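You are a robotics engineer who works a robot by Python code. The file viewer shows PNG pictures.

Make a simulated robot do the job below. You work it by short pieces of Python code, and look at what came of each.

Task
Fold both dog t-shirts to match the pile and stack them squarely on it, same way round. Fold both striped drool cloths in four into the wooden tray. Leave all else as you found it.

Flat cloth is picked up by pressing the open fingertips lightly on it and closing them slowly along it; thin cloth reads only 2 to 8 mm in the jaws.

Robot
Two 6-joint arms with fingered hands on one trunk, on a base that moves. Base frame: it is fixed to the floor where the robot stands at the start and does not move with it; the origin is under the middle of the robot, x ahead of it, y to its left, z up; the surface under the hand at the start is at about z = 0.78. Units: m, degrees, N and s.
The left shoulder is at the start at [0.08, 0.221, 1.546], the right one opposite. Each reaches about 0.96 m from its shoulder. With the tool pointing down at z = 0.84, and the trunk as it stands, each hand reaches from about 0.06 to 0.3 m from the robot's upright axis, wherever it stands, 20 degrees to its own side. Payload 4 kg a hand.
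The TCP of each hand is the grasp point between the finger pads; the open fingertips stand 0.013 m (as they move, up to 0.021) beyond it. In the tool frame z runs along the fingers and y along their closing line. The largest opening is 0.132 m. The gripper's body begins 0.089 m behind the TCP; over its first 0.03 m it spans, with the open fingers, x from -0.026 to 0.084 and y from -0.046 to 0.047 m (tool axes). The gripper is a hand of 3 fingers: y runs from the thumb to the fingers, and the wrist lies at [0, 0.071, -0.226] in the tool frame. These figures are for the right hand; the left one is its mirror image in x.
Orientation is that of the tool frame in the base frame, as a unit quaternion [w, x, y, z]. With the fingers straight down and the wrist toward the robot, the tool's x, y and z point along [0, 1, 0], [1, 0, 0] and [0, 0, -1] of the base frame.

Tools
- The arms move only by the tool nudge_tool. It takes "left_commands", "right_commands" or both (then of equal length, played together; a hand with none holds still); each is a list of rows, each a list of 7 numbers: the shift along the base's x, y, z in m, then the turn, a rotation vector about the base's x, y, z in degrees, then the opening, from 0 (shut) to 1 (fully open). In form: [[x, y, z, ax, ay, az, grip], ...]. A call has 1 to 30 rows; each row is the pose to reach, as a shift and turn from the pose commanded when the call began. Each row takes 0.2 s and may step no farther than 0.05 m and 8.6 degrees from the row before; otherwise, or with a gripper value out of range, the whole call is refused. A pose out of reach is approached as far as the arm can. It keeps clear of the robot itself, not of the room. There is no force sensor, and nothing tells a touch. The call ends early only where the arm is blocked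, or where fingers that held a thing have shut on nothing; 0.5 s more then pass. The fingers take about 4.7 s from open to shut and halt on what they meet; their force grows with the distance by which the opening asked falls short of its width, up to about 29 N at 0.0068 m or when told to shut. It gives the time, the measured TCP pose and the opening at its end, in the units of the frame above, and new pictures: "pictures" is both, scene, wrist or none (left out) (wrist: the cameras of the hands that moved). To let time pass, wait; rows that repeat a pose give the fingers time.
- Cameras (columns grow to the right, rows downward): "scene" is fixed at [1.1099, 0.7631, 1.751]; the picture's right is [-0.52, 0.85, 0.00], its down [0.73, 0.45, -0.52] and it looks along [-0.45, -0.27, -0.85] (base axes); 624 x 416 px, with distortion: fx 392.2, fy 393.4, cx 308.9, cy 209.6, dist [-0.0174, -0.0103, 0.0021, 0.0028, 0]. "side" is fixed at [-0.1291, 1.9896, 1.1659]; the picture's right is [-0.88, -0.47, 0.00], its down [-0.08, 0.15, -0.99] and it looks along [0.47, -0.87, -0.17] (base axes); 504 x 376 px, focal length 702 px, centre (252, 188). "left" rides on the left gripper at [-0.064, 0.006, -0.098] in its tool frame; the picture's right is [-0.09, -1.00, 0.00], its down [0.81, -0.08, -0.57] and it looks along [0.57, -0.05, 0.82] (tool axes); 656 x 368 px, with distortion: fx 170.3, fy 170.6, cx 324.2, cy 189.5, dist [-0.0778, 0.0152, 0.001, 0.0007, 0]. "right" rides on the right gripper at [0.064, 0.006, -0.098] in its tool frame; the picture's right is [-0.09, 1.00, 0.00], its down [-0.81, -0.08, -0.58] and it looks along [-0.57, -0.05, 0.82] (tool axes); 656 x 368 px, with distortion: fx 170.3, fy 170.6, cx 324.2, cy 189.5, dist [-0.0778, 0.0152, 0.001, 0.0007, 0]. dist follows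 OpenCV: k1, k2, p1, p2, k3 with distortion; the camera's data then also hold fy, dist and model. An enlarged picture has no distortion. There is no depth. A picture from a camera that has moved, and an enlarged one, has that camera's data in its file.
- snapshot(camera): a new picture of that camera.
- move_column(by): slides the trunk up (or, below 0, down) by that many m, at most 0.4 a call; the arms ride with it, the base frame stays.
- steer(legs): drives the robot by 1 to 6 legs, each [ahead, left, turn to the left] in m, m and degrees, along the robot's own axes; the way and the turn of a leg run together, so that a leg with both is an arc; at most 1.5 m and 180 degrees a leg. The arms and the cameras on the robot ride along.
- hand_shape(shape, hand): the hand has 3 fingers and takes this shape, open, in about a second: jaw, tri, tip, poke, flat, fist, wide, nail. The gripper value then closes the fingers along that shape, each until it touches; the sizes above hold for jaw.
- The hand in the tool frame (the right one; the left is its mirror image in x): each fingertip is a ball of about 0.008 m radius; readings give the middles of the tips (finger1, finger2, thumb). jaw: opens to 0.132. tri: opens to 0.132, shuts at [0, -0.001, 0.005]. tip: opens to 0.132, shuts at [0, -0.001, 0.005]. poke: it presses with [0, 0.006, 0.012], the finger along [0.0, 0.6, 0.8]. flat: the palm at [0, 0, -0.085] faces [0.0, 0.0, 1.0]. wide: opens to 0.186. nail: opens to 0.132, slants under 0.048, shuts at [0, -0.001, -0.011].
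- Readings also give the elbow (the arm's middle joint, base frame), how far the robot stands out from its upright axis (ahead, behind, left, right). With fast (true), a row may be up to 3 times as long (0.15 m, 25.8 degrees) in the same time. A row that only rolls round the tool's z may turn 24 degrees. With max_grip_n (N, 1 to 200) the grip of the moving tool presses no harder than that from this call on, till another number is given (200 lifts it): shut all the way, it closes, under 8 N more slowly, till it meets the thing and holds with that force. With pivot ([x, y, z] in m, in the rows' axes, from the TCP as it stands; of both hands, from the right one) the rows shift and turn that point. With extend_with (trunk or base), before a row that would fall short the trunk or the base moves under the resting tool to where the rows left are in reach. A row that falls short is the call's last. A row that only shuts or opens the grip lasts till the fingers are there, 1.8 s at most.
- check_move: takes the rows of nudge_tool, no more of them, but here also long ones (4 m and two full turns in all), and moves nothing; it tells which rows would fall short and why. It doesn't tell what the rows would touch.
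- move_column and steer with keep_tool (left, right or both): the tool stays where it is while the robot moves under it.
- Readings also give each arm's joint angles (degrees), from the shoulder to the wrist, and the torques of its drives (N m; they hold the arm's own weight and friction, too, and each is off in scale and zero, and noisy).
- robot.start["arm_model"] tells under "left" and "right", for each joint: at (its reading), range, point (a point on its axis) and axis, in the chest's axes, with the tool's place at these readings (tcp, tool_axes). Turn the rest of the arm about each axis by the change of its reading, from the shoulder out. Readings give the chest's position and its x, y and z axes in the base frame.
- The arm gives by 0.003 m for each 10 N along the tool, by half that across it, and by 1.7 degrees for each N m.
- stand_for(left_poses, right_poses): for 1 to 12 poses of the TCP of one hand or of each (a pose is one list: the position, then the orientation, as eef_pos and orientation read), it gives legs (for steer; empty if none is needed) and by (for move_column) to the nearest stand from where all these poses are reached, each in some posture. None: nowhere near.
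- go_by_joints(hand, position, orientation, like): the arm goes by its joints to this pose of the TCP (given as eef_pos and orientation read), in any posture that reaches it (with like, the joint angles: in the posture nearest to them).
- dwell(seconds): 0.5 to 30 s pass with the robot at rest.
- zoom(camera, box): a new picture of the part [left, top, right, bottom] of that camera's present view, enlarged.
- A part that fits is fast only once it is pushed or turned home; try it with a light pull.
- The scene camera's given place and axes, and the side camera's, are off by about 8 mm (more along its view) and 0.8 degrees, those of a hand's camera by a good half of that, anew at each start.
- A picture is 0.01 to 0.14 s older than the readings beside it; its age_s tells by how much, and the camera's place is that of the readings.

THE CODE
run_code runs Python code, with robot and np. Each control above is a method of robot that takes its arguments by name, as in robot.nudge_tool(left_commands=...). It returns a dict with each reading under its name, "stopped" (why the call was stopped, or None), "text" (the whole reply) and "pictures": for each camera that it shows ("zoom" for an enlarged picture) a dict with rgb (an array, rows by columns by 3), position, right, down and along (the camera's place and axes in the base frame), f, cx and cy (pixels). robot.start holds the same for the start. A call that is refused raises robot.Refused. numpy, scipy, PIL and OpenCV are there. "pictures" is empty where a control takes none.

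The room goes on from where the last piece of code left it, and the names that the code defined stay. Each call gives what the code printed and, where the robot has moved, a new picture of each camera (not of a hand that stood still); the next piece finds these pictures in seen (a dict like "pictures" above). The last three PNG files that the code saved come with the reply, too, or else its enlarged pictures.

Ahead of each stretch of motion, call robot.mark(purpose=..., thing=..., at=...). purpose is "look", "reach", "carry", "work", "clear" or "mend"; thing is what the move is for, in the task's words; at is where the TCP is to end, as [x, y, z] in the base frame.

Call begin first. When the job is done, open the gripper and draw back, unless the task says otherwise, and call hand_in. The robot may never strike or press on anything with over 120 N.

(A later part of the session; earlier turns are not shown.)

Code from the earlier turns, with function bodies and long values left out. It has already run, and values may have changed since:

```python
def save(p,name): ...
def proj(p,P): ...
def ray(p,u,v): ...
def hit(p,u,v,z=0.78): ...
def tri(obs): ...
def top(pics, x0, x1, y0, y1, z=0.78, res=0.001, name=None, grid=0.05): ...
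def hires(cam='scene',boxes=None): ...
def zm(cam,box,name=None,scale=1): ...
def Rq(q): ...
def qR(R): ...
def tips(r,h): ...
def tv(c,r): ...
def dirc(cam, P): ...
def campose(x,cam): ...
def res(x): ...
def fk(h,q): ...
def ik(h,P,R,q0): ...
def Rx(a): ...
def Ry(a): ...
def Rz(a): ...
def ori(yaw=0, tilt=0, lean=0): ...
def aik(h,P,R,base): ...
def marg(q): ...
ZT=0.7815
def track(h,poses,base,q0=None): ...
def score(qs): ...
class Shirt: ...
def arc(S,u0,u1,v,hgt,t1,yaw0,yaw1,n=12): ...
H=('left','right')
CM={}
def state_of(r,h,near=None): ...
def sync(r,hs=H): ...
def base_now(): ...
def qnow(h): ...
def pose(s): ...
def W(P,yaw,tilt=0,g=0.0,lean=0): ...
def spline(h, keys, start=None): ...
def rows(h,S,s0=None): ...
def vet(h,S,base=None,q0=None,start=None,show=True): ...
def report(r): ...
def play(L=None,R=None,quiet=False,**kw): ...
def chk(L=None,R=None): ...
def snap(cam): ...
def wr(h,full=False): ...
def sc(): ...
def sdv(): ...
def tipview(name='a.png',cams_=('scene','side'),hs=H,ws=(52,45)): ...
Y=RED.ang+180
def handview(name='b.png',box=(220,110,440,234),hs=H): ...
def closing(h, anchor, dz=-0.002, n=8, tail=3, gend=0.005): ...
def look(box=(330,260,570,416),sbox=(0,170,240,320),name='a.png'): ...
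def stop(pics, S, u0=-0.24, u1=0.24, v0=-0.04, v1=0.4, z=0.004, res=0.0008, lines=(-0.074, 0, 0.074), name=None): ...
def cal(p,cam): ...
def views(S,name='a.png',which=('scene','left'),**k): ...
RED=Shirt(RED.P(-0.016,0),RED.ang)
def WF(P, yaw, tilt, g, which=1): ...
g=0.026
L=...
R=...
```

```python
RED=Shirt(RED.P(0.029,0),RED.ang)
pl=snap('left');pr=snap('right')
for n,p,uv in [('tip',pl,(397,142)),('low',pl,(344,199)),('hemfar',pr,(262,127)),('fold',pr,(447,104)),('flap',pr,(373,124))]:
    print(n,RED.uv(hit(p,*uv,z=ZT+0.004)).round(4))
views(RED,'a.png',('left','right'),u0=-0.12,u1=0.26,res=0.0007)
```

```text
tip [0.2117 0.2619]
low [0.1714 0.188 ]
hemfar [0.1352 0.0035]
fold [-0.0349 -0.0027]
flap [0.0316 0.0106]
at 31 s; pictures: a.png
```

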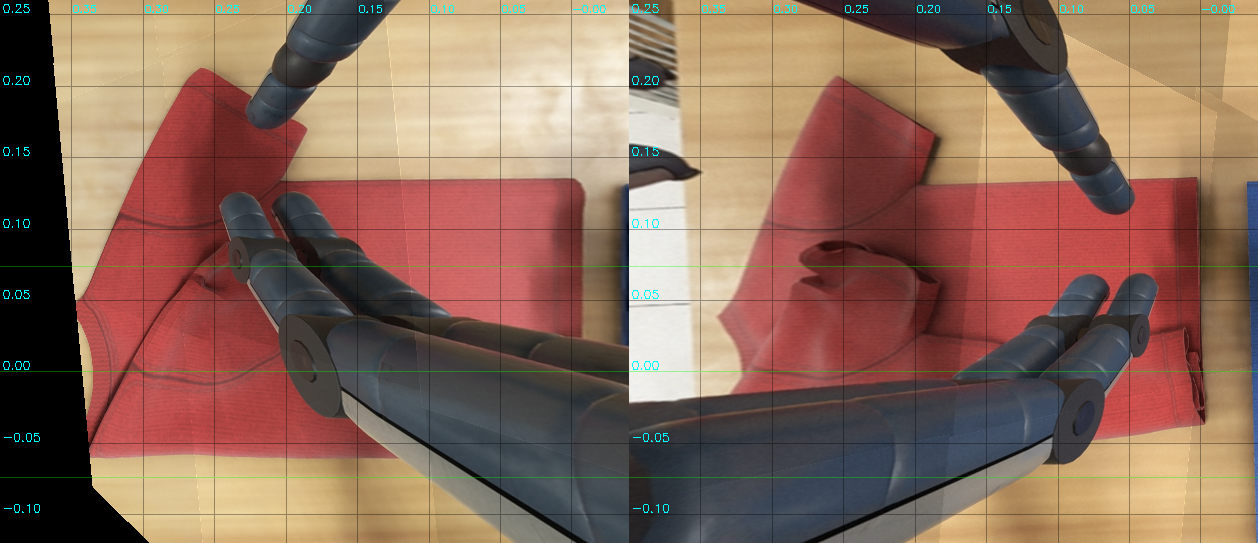

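```python
def closing(h,anchor,dz=-0.002,n=7,tail=3):
    s=CM[h].copy();g0=s[6];yv=pose(s)[1][:,1]
    full=(g0/2+0.0085-(0.004 if anchor>0 else 0.007)+0.003)
    a=s.copy();a[2]+=dz;out=[a.copy()]
    for k in range(1,n+1):
        b=a.copy();b[6]=g0*(1-k/n);b[:3]+=-anchor*yv*full*k/n;out.append(b)
    return np.array(out+[out[-1]]*tail)
robot.mark(purpose='reach',thing='red dog t-shirt, far sleeve and hem corner',at=RED.P(0.187,0.256,0.012).tolist())
L=spline('left',[(5,W(RED.P(0.188,0.256,0.03),Y,0,0.022)),(9,W(RED.P(0.188,0.256,0.0125),Y,0,0.022))])
R=spline('right',[(5,W(RED.P(0.1235,0.027,0.03),Y,0,0.02)),(9,W(RED.P(0.1235,0.027,0.012),Y,0,0.02))])
vet('left',L);vet('right',R)
play(L,R);handview('a.png')
r=play(closing('left',-1),closing('right',-1))
for h in H: print(r[h+'_fingertips'],RED.uv(CM[h]))
handview()
```

```text
left step 0.018 0.0 margin [ 82.  72.  54. 142.  51.  24.] min|q5| 52.0 dq 4.0 end [ 23.  14.  73.  22. -52. 145.]
right step 0.016 0.0 margin [ 54.  85.  53. 127.  42.  53.] min|q5| 60.0 dq 4.0 end [ -49.   26.   55.  -37.  -60. -114.]
left [1.029  1.0063 0.7958] [175.4  -0.    0. ] err [1.  1.5 1.8] open 0.0224 tipz [0.0015 0.0009 0.0025] q [22.6, 14.0, 0.0, 73.4, 21.6, -52.5, 145.1]
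right [0.9469 0.7828 0.7954] [175.5   0.2   0. ] err [0.7 1.4 1.9] open 0.0222 tipz [0.0008 0.0014 0.0016] q [-48.5, 25.7, 0.0, 55.9, -36.0, -60.2, -114.9]
t 33.5 base [0.4469, 0.6124, -0.3] cz 1.4306 stopped None
left [1.0139 1.0073 0.7927] [ 1.755e+02 -1.000e-01  1.000e-01] err [1.3 1.3 0.7] open 0.0085 tipz [0.0011 0.0009 0.0038] q [23.5, 11.6, 0.0, 76.2, 22.2, -53.1, 144.3]
right [0.9331 0.7835 0.7928] [175.5  -0.    0. ] err [1.4 0.9 1.3] open 0.0042 tipz [0.002  0.002  0.0054] q [-49.8, 23.9, 0.0, 58.3, -36.4, -61.5, -114.1]
t 36.3 base [0.4469, 0.6124, -0.3] cz 1.4305 stopped None
[[-0.0115, 0.0054, 0.0021], [0.0119, 0.0057, 0.0023], [0.0003, -0.003, -0.0006]] [0.1725 0.256 ]
[[0.0121, 0.0027, 0.0013], [-0.0123, 0.0029, 0.0013], [0.0007, 0.0006, -0.0021]] [0.109 0.027]
at 36 s; pictures: scene, right, left, side, a.png, b.png
```

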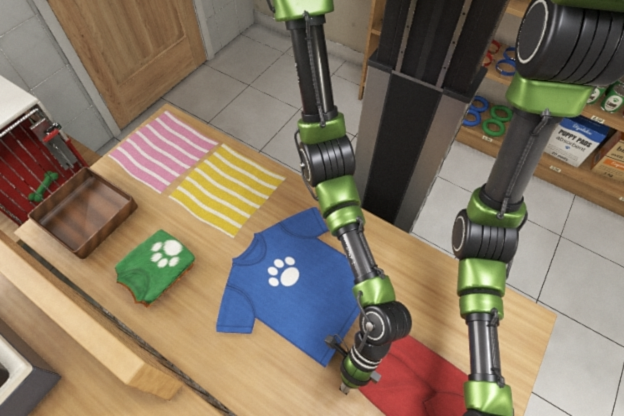

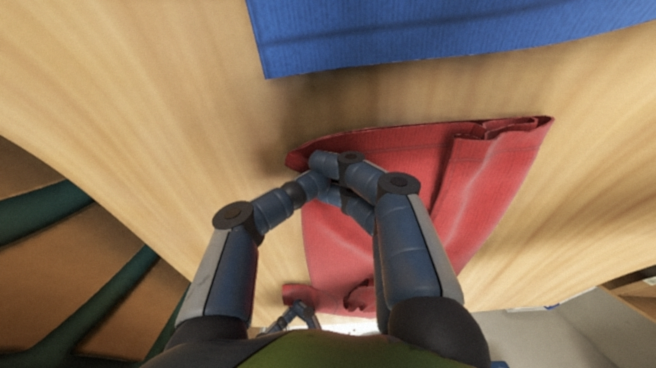

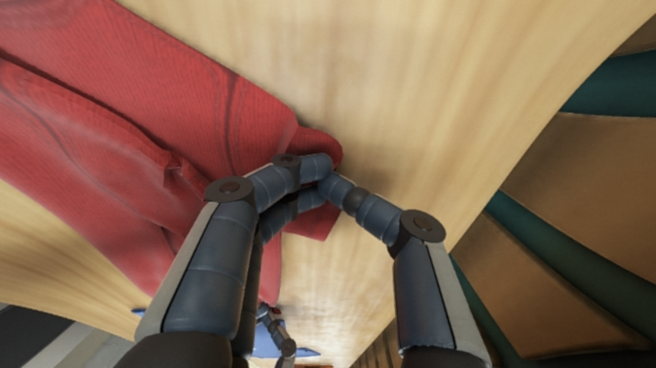

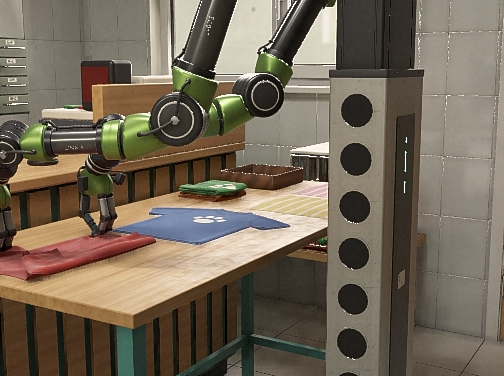

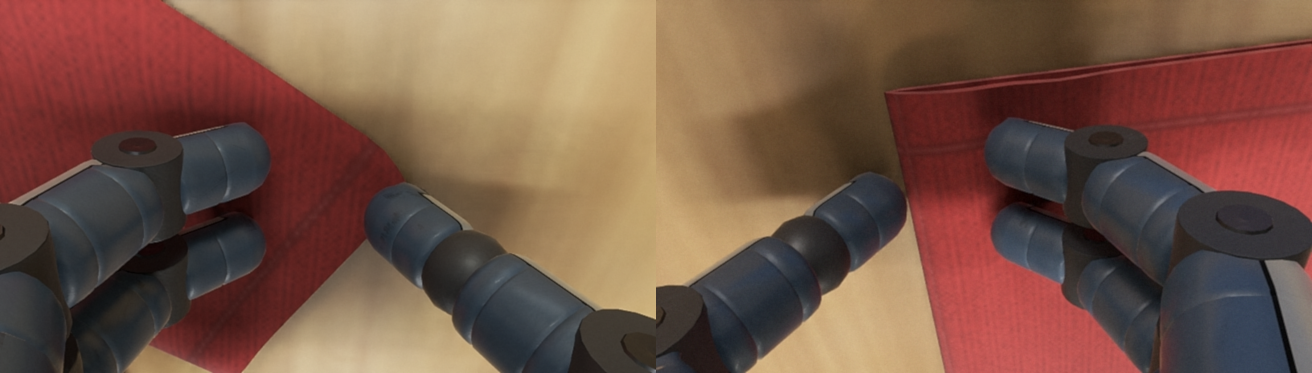

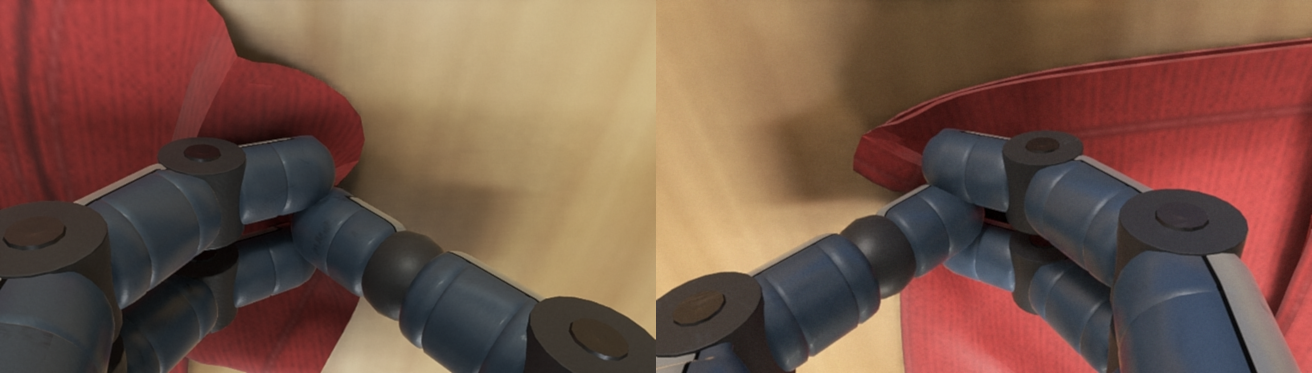

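```python
robot.mark(purpose='work',thing='red dog t-shirt, fold far side in',at=RED.P(0.0,0.256,0.035).tolist())
L=spline('left',[(5,W(RED.P(0.162,0.256,0.045),Y,-4))])
R=spline('right',[(5,W(RED.P(0.104,0.027,0.027),Y,-4))])
r=play(L,R);handview();look()
```

```text
left [1.0034 1.008  0.8256] [ 1.755e+02 -3.800e+00 -1.000e-01] err [ 1.3  1.2 -0.9] open 0.0066 tipz [0.0337 0.0326 0.0374] q [24.9, 7.5, 0.0, 86.2, 24.0, -56.1, 143.9]
right [0.9276 0.7842 0.8078] [175.6  -3.9   0. ] err [ 0.9  1.3 -0.7] open 0.0013 tipz [0.0168 0.0168 0.019 ] q [-51.7, 21.1, 0.0, 64.3, -40.0, -63.5, -112.7]
t 37.8 base [0.4469, 0.6124, -0.3] cz 1.4304 stopped None
at 38 s; pictures: scene, right, left, side, b.png, a.png
```

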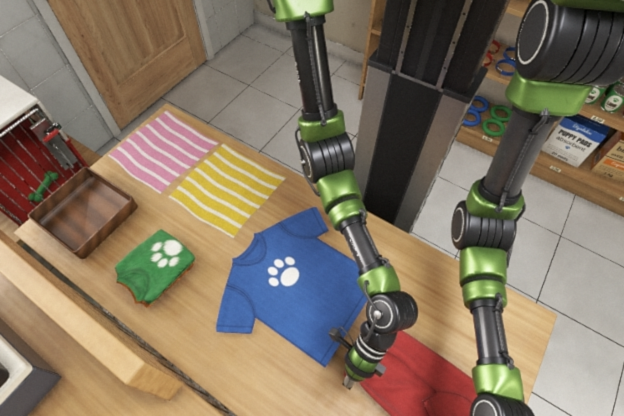

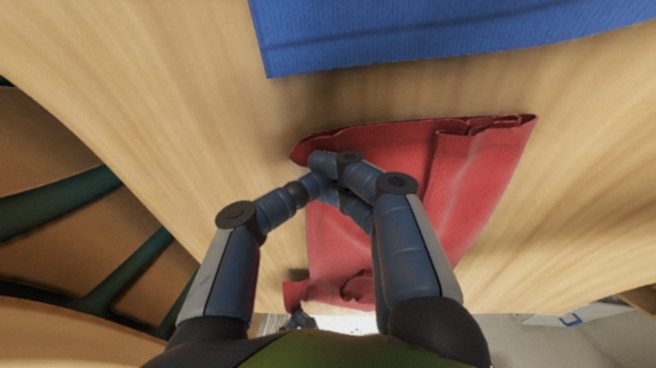

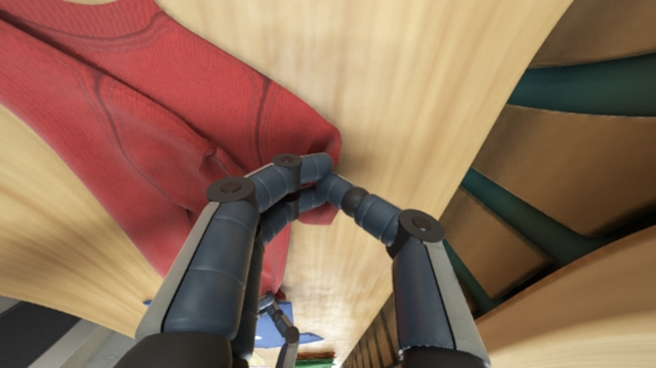

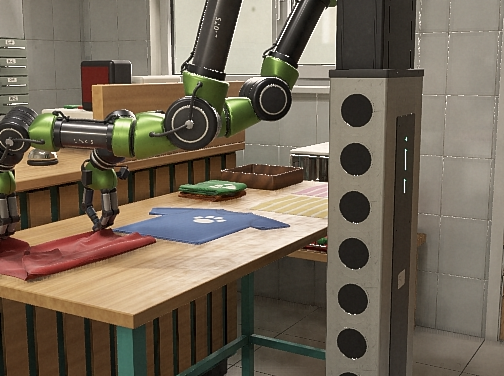

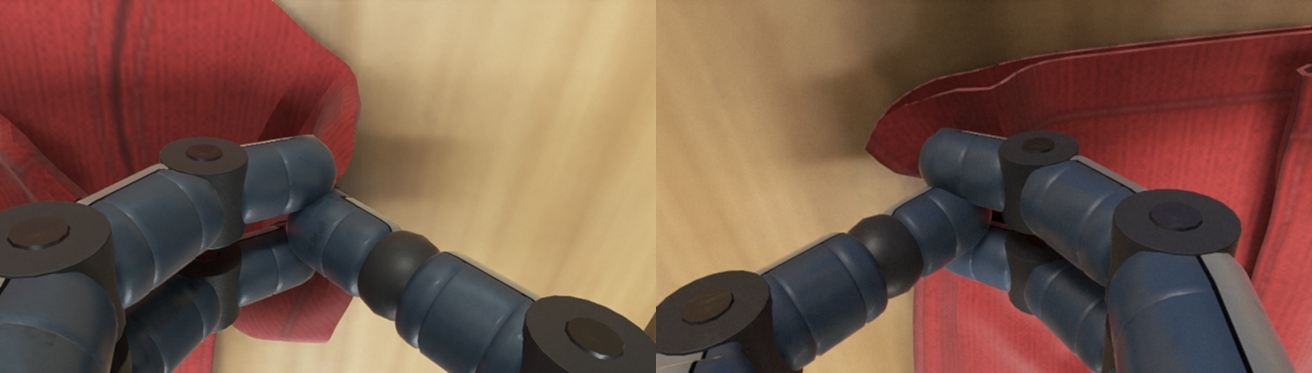

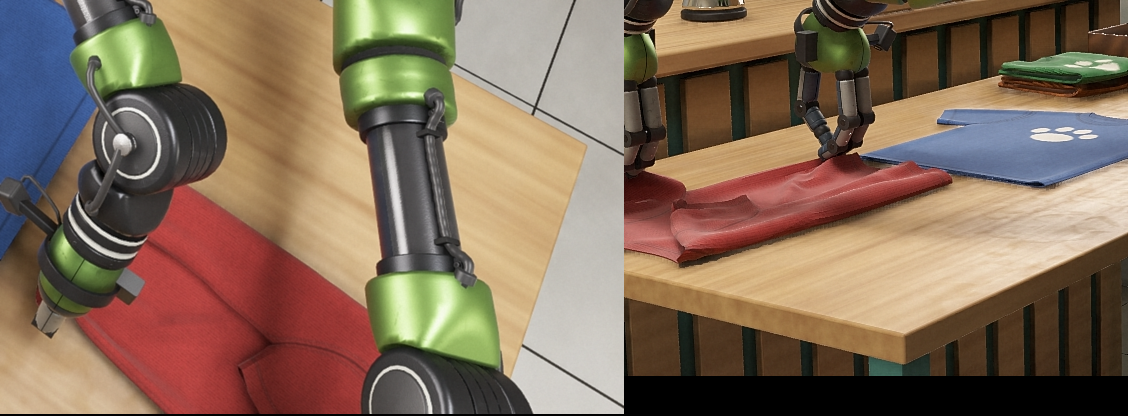

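```python
L=spline('left',[(4,W(RED.P(0.13,0.256,0.085),Y,-12)),(9,W(RED.P(0.07,0.256,0.098),Y-3,-24))])
R=spline('right',[(4,W(RED.P(0.097,0.027,0.037),Y,-12)),(9,W(RED.P(0.08,0.027,0.041),Y,-24))])
vet('left',L);vet('right',R)
r=play(L,R);handview();look();views(RED,'c.png',('scene','left'),u0=-0.12,u1=0.2,res=0.0007,lines=(-0.058,0.088))
```

```text
left step 0.017 3.2 margin [ 65.  54.  39. 110.  58.  29.] min|q5| 56.0 dq 6.0 end [ 42. -12. 108.  54. -57. 117.]
right step 0.005 3.1 margin [45. 80. 62. 99. 50. 60.] min|q5| 63.0 dq 4.0 end [-62.  14.  70. -65. -65. -95.]
left [0.9115 1.0152 0.8789] [172.5 -23.9   0.2] err [ 1.1  1.3 -0.6] open 0.0064 tipz [0.0852 0.0844 0.0925] q [41.5, -11.5, 0.0, 108.2, 53.3, -57.6, 117.8]
right [0.9038 0.786  0.8214] [ 1.756e+02 -2.380e+01  1.000e-01] err [ 1.   1.2 -1.1] open 0.0026 tipz [0.0246 0.025  0.0328] q [-61.4, 14.0, 0.0, 69.6, -64.2, -65.4, -95.1]
t 40.6 base [0.4469, 0.6124, -0.3] cz 1.4304 stopped None
at 41 s; pictures: scene, right, left, side, b.png, a.png, c.png
```

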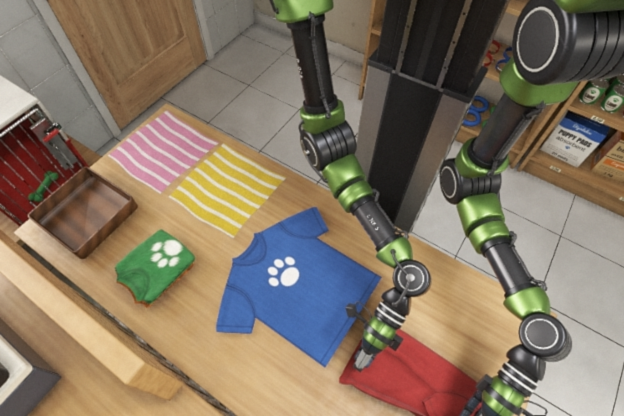

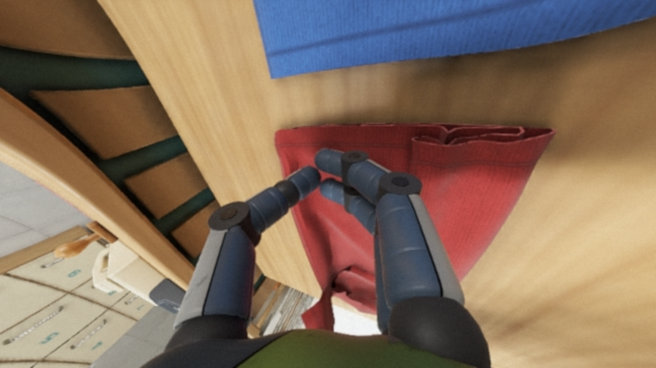

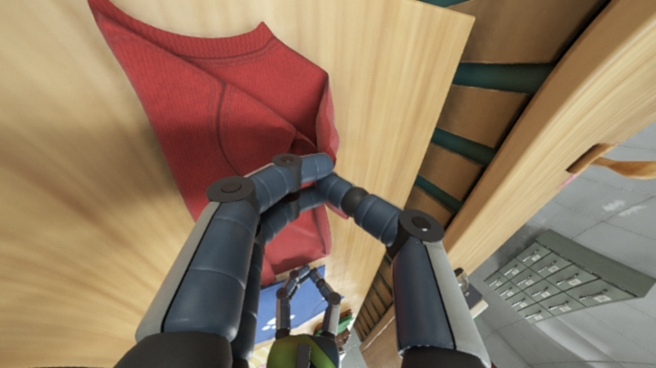

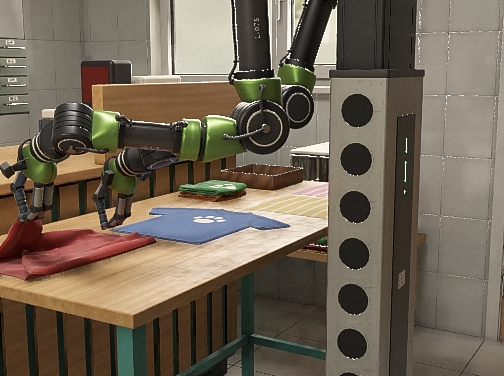

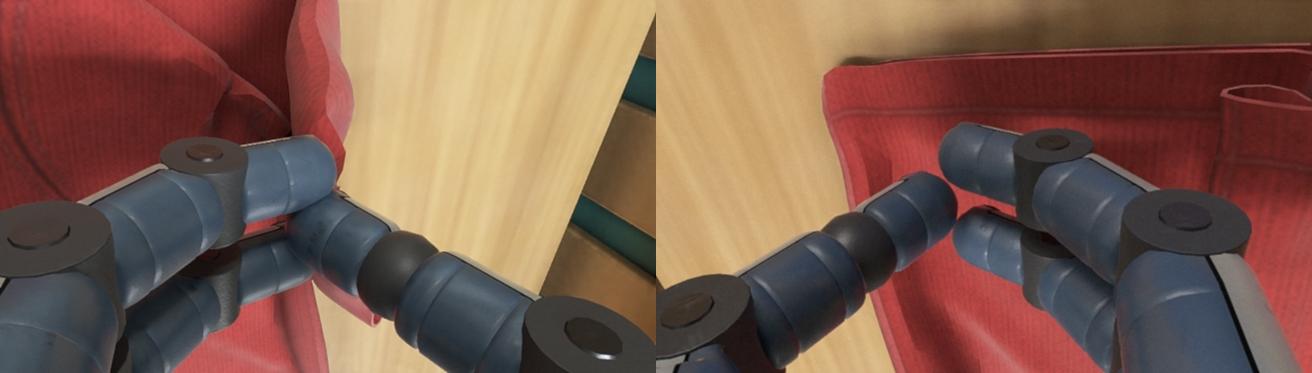

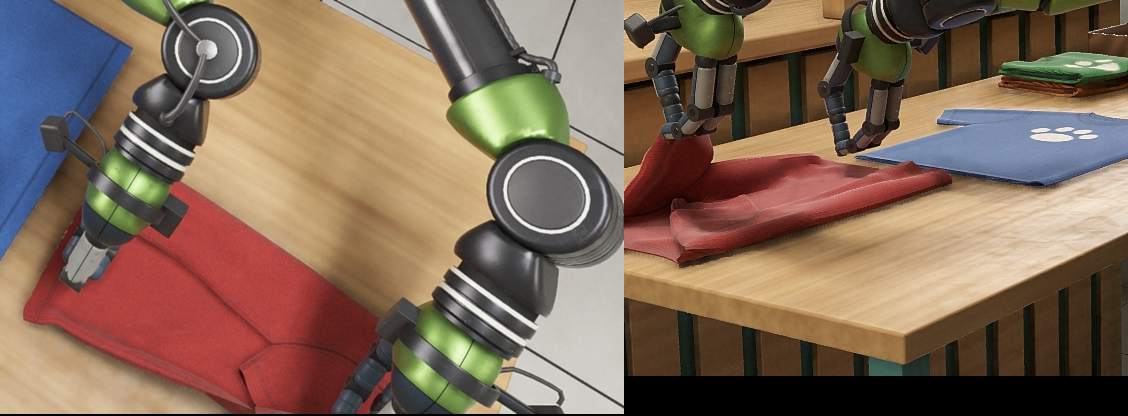

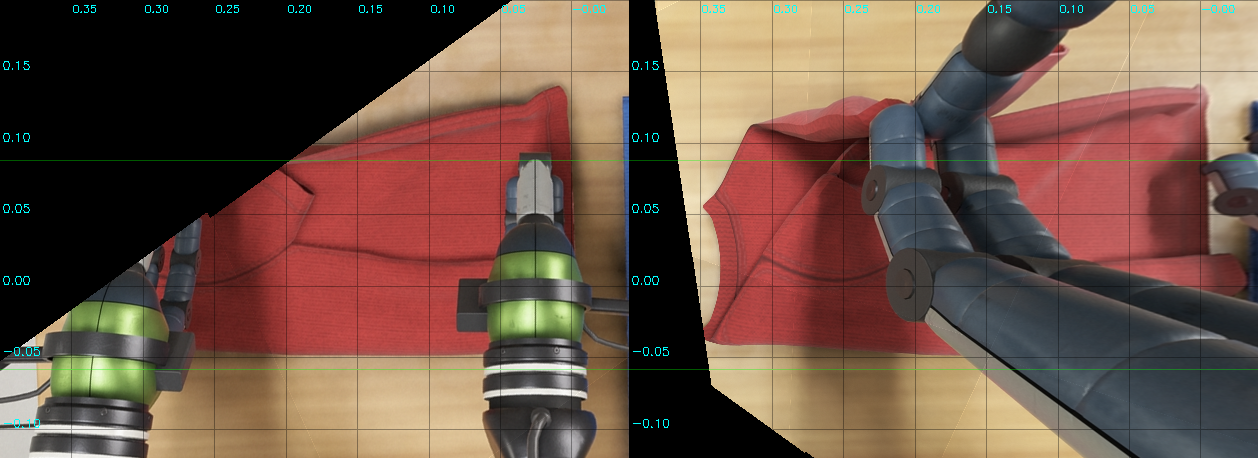

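```python
ps=cal(zm('side',[10,205,130,265],'a.png',2),'side')
pc=cal(zm('scene',[325,345,435,416],'b.png',2),'scene')
prr=cal(zm('right',[220,110,400,330],'c.png',2),'right')
print(ps['rgb'].shape,pc['rgb'].shape,prr['rgb'].shape)
```

```text
(376, 504, 3) (414, 624, 3) (373, 656, 3)
at 41 s; pictures: a.png, b.png, c.png
```

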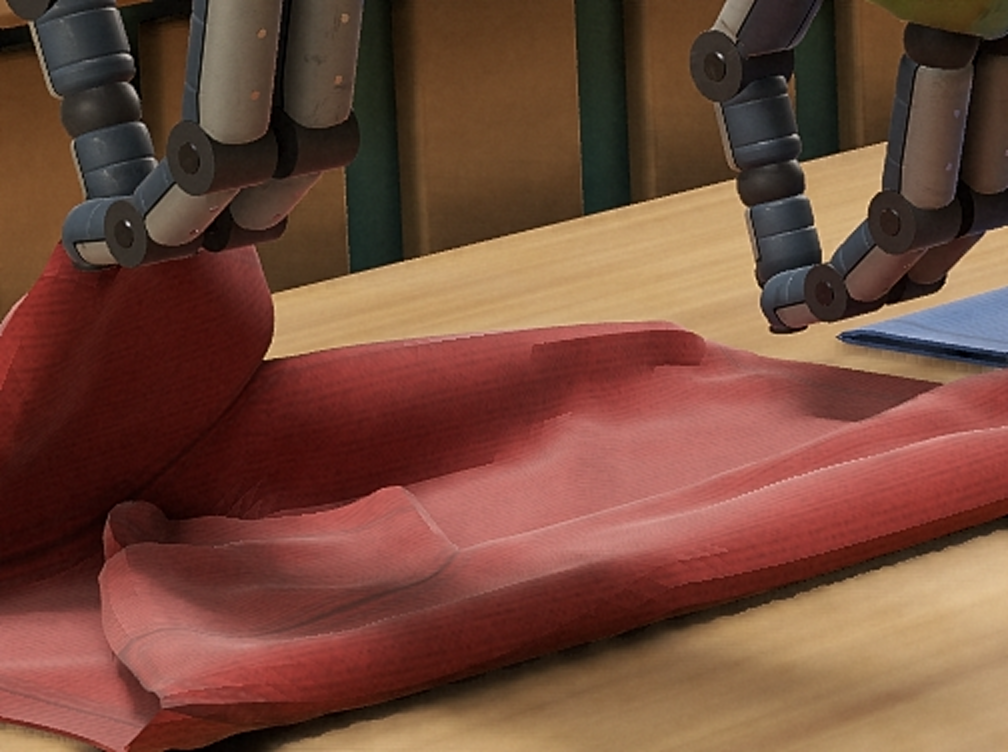

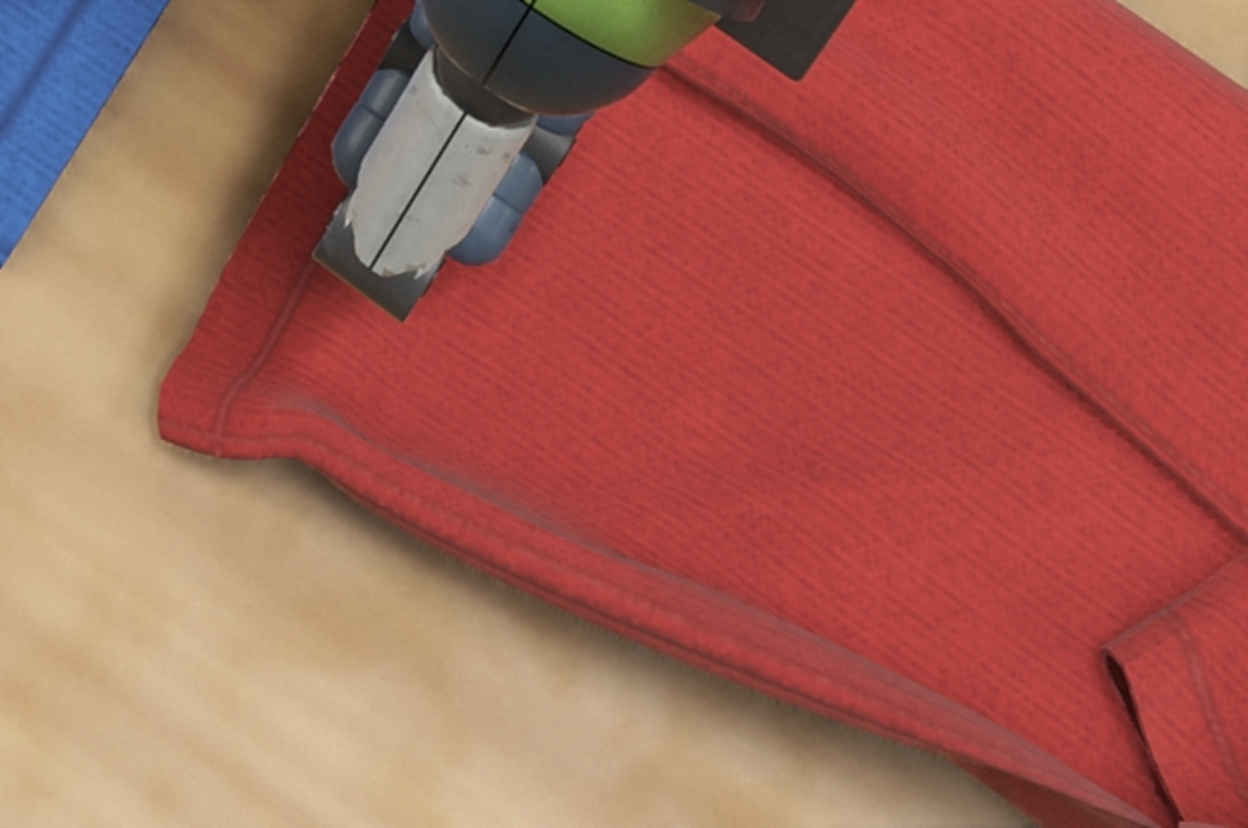

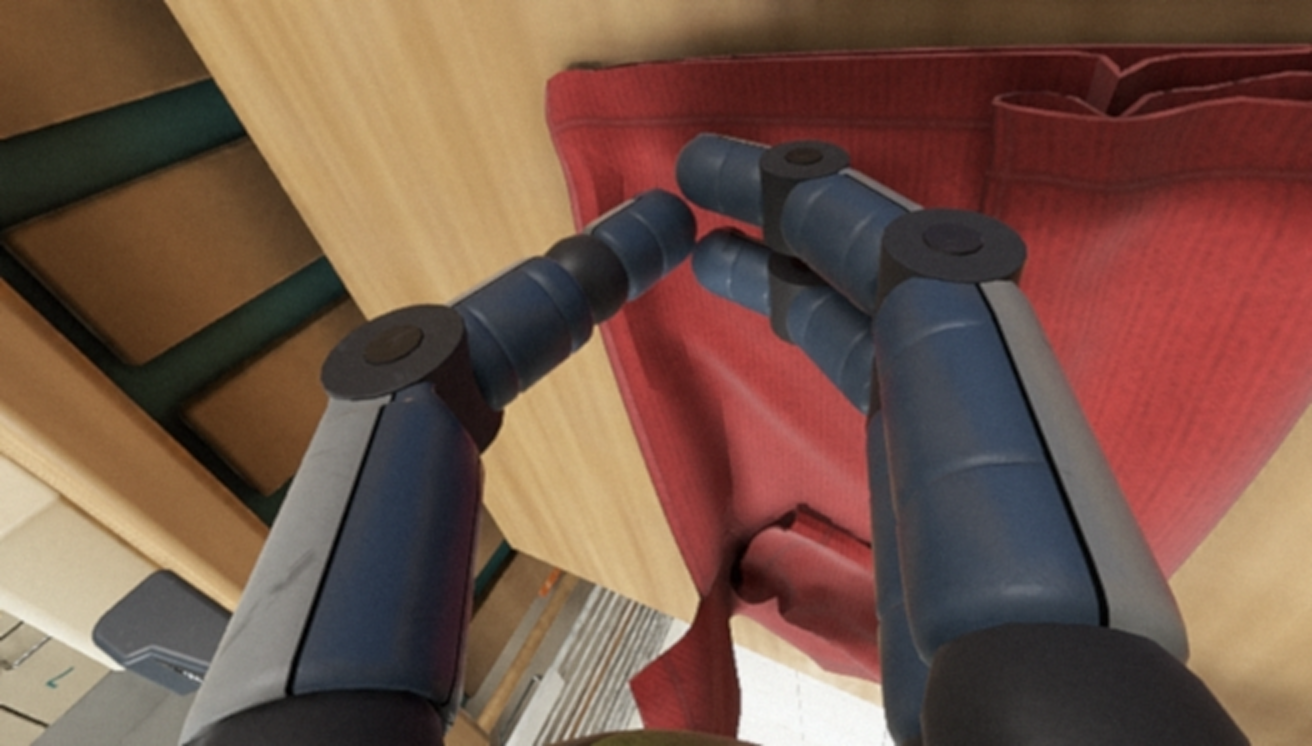

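```python
edge=[(162,435),(220,455),(295,455),(360,492),(500,562),(650,630),(800,700),(940,755)]
sil=np.array([(262,362),(350,345),(450,335),(550,327),(620,322),(670,323),(700,337),(760,355)])/2
for e in edge:
    best=None
    for h in np.arange(0,0.06,0.0005):
        P=hit(pc,e[0]/2,e[1]/2,ZT+h);uv=proj(ps,P);d=abs(uv[1]-np.interp(uv[0],sil[:,0],sil[:,1]))
        if best is None or d<best[0]: best=(d,h,RED.uv(P).round(4),(uv*2).round())
    print(best)
print('near hem fold',RED.uv(hit(snap('right'),553,129,ZT+0.005)))
```

```text
(np.float64(0.015437918142197304), np.float64(0.011), array([0.1409, 0.0091]), array([691., 333.]))
(np.float64(0.16473102793094085), np.float64(0.0165), array([0.1381, 0.0205]), array([667., 323.]))
(np.float64(0.3112110046322414), np.float64(0.02), array([0.13  , 0.0325]), array([656., 322.]))
(np.float64(0.20658950114946606), np.float64(0.023), array([0.1287, 0.0464]), array([621., 322.]))
(np.float64(0.35651872454667455), np.float64(0.0275), array([0.1241, 0.0749]), array([553., 327.]))
(np.float64(0.23719056418951823), np.float64(0.0325), array([0.1184, 0.104 ]), array([485., 333.]))
(np.float64(0.4325208379038372), np.float64(0.037), array([0.113 , 0.1326]), array([414., 339.]))
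(np.float64(0.1231786576674665), np.float64(0.0415), array([0.1067, 0.1579]), array([354., 344.]))
near hem fold [-0.03676163 -0.00087138]
at 41 s; pictures: none, as the robot has not moved
```

```python
robot.mark(purpose='mend',thing='red dog t-shirt, far hem corner that slipped',at=RED.P(0.108,0.036,0.014).tolist())
R=spline('right',[(6,W(RED.P(0.118,0.036,0.046),Y,0,0.03)),(11,W(RED.P(0.119,0.036,0.0145),Y,4,0.03)),(19,W(RED.P(0.108,0.036,0.012),Y,4,0.0)),(21,W(RED.P(0.108,0.036,0.012),Y,4,0.0))])
vet('right',R)
r=play(None,R);print(r['right_fingertips']);handview();look()
```

```text
right step 0.009 5.6 margin [45. 80. 50. 99. 50. 54.] min|q5| 61.0 dq 7.0 end [ -49.   27.   54.  -33.  -62. -116.]
left [0.9115 1.0153 0.879 ] [172.5 -23.9   0.2] err [ 1.1  1.4 -0.5] open 0.0064 tipz [0.0853 0.0845 0.0926] q [41.5, -11.6, 0.0, 108.3, 53.2, -57.6, 117.8]
right [0.9328 0.7929 0.7932] [175.5   3.7  -0. ] err [ 1.4  1.3 -0.3] open 0.0101 tipz [0.0021 0.0013 0.0043] q [-49.2, 27.0, 0.0, 54.3, -32.5, -61.9, -115.8]
t 45.5 base [0.4469, 0.6124, -0.3] cz 1.4304 stopped None
[[0.0126, 0.006, 0.002], [-0.0124, 0.0081, 0.0029], [0.0004, -0.0044, -0.0009]]
at 46 s; pictures: scene, right, side, b.png, a.png
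```

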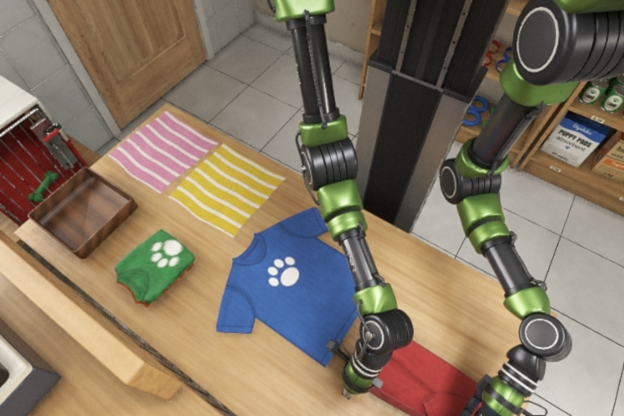

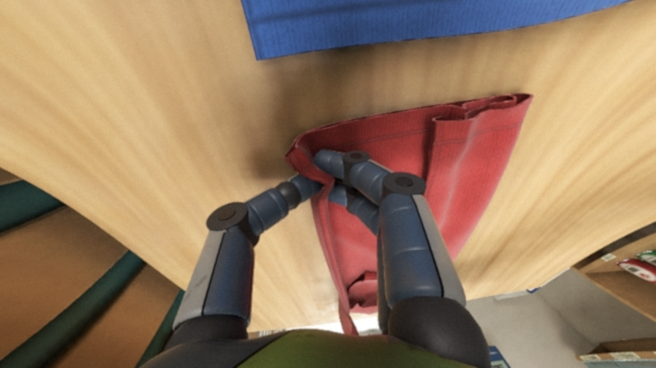

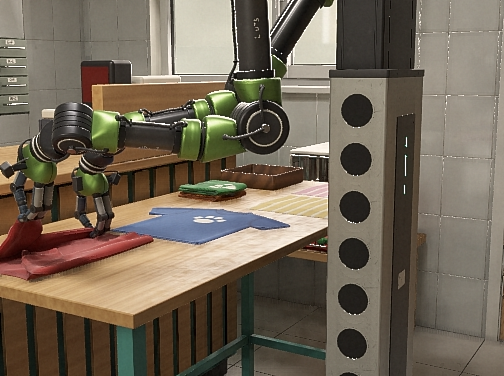

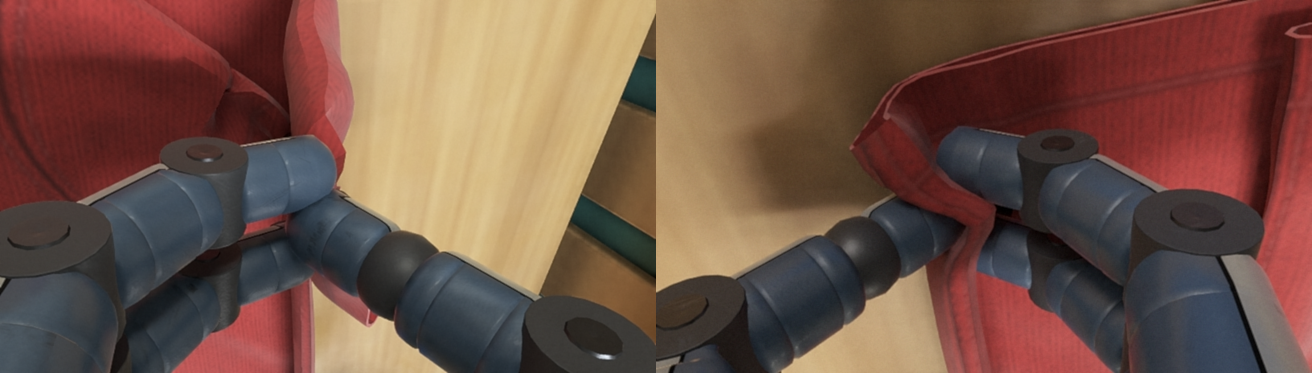

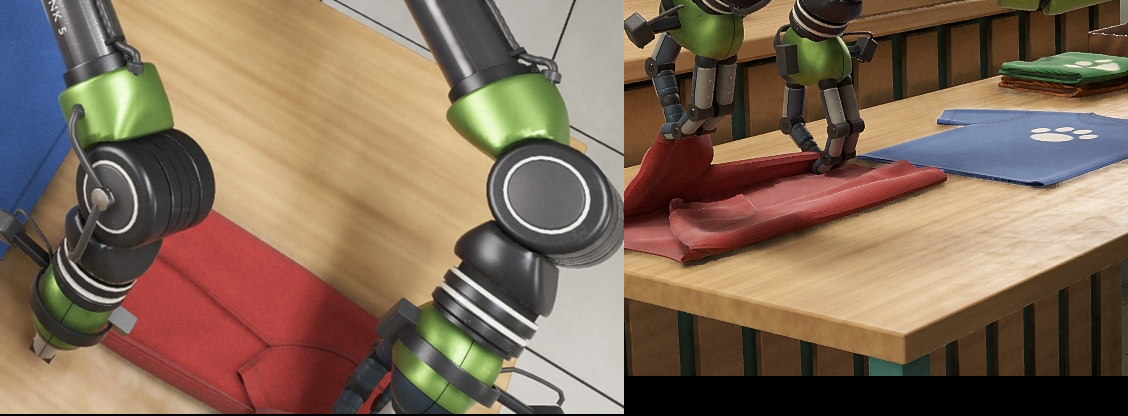

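```python
robot.mark(purpose='work',thing='red dog t-shirt, fold far side in',at=RED.P(0.003,0.256,0.036).tolist())
L=spline('left',[(5,W(RED.P(0.048,0.256,0.085),Y-3,-28)),(12,W(RED.P(0.003,0.256,0.038),Y-3,-33))])
R=spline('right',[(5,W(RED.P(0.094,0.036,0.033),Y,-14)),(12,W(RED.P(0.064,0.036,0.024),Y,-33))])
vet('left',L);vet('right',R)
r=play(L,R);handview();look();views(RED,'c.png',('scene','left'),u0=-0.12,u1=0.2,res=0.0007,lines=(-0.048,0.098))
```

```text
left step 0.012 1.1 margin [49. 48. 39. 88. 52. 55.] min|q5| 57.0 dq 4.0 end [ 58. -18.  99.  76. -63.  88.]
right step 0.007 4.7 margin [40. 81. 52. 87. 47. 56.] min|q5| 62.0 dq 5.0 end [-67.  15.  60. -77. -68. -81.]
left [0.8445 1.0205 0.8188] [ 1.724e+02 -3.290e+01  1.000e-01] err [ 0.9  1.5 -0.7] open 0.0062 tipz [0.0246 0.0237 0.0325] q [57.0, -18.0, 0.0, 98.9, 75.5, -63.0, 88.4]
right [0.8884 0.7962 0.805 ] [175.7 -33.   -0.2] err [ 0.9  1.2 -0.5] open 0.0099 tipz [0.0093 0.0087 0.0186] q [-66.6, 14.9, 0.0, 60.8, -77.1, -67.8, -80.9]
t 48.4 base [0.4469, 0.6124, -0.3] cz 1.4304 stopped None
at 48 s; pictures: scene, right, left, side, b.png, a.png, c.png
```

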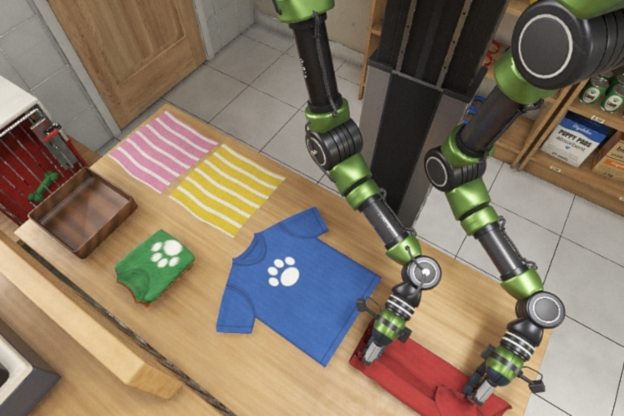

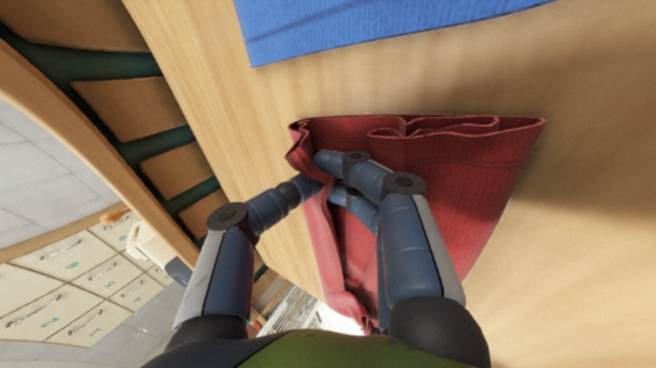

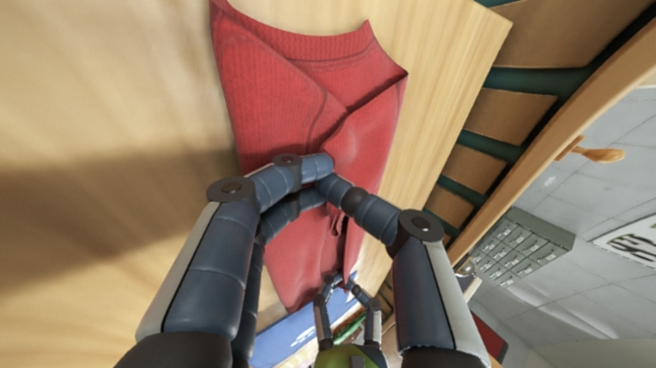

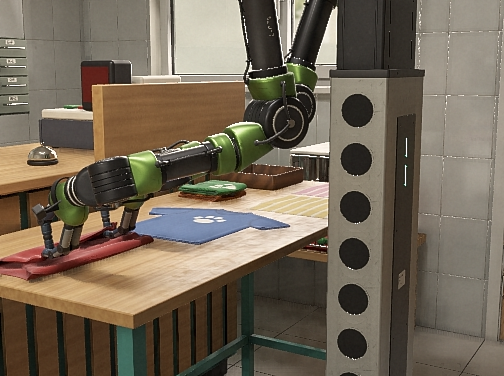

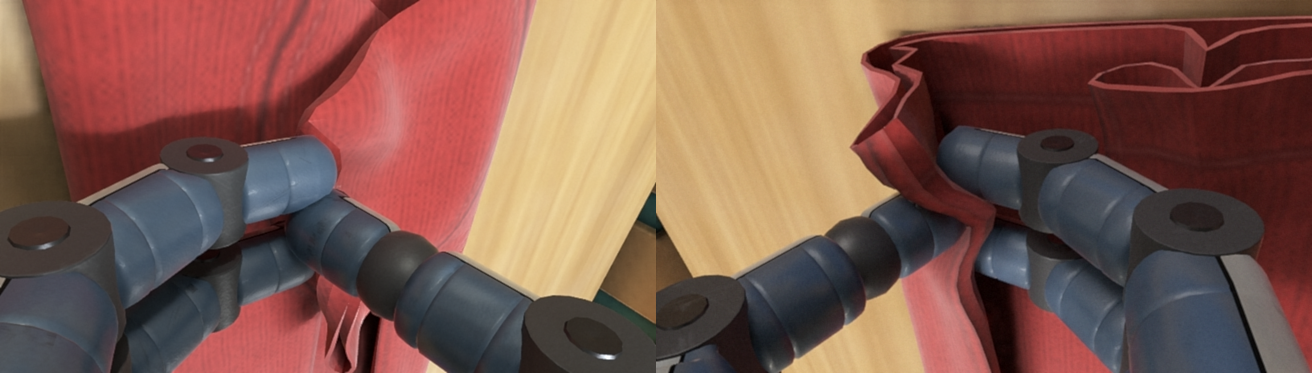

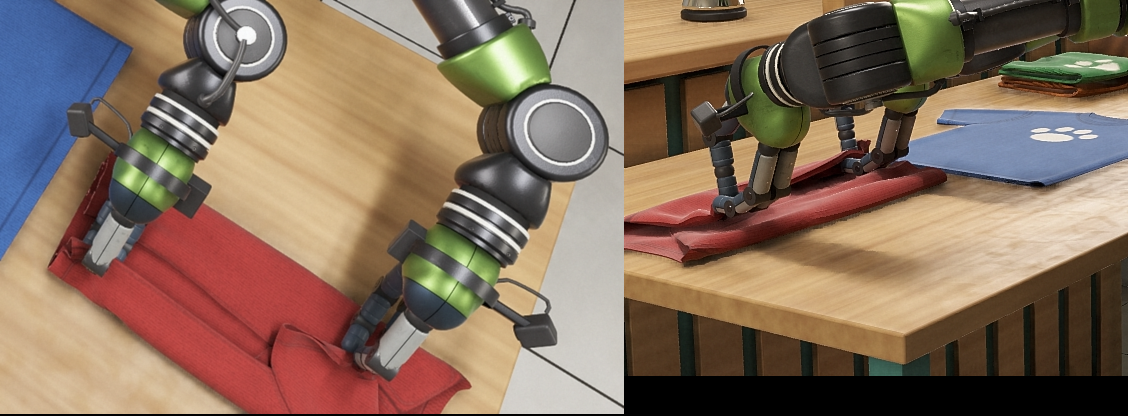

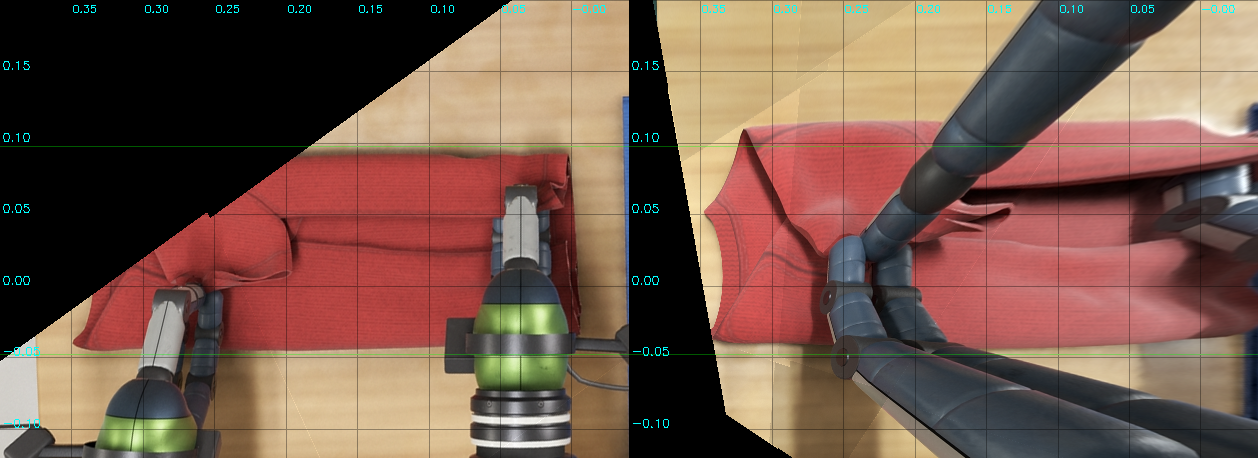

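```python
robot.mark(purpose='clear',thing='red dog t-shirt, far flap',at=RED.P(0.0,0.256,0.11).tolist())
L=spline('left',[(5,W(RED.P(-0.004,0.256,0.045),Y-3,-22,0.024)),(10,W(RED.P(-0.005,0.256,0.07),Y-3,-10,0.026)),(13,W(RED.P(0.0,0.256,0.09),Y-3,-5,0.028)),(20,W(RED.P(0.015,0.27,0.13),Y-3,0,0.03))])
R=spline('right',[(5,WF(RED.P(0.064,0.034,0.026),Y,-8,0.024,-1)),(10,WF(RED.P(0.06,0.03,0.0145),Y,14,0.026,-1)),(12,WF(RED.P(0.06,0.03,0.0145),Y,14,0.026,-1)),(20,W(RED.P(0.03,0.03,0.10),Y,5,0.03))])
vet('left',L);vet('right',R)
r=play(L,R);look();views(RED,'c.png',('scene','left'),u0=-0.12,u1=0.2,res=0.0007,lines=(-0.048,0.098));handview(box=(180,60,480,228))
```

```text
left step 0.009 2.9 margin [49. 48. 31. 88. 34. 35.] min|q5| 62.0 dq 4.0 end [ 39.  -6. 116.  28. -81. 137.]
right step 0.014 6.6 margin [40. 80. 58. 87. 32. 51.] min|q5| 67.0 dq 8.0 end [ -56.   17.   84.  -30.  -83. -121.]
left [0.8571 1.033  0.9105] [172.9  -0.2  -0. ] err [ 0.5  0.9 -1. ] open 0.0291 tipz [0.116  0.1159 0.1172] q [38.8, -6.0, 0.0, 116.4, 27.9, -81.0, 137.1]
right [0.8542 0.7927 0.8806] [175.5   5.    0. ] err [ 1.   1.1 -0.9] open 0.029 tipz [0.0878 0.0882 0.0851] q [-55.7, 17.3, 0.0, 83.8, -30.1, -82.9, -121.0]
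t 52.8 base [0.4469, 0.6124, -0.3] cz 1.4304 stopped None
at 53 s; pictures: scene, right, left, side, a.png, c.png, b.png
```

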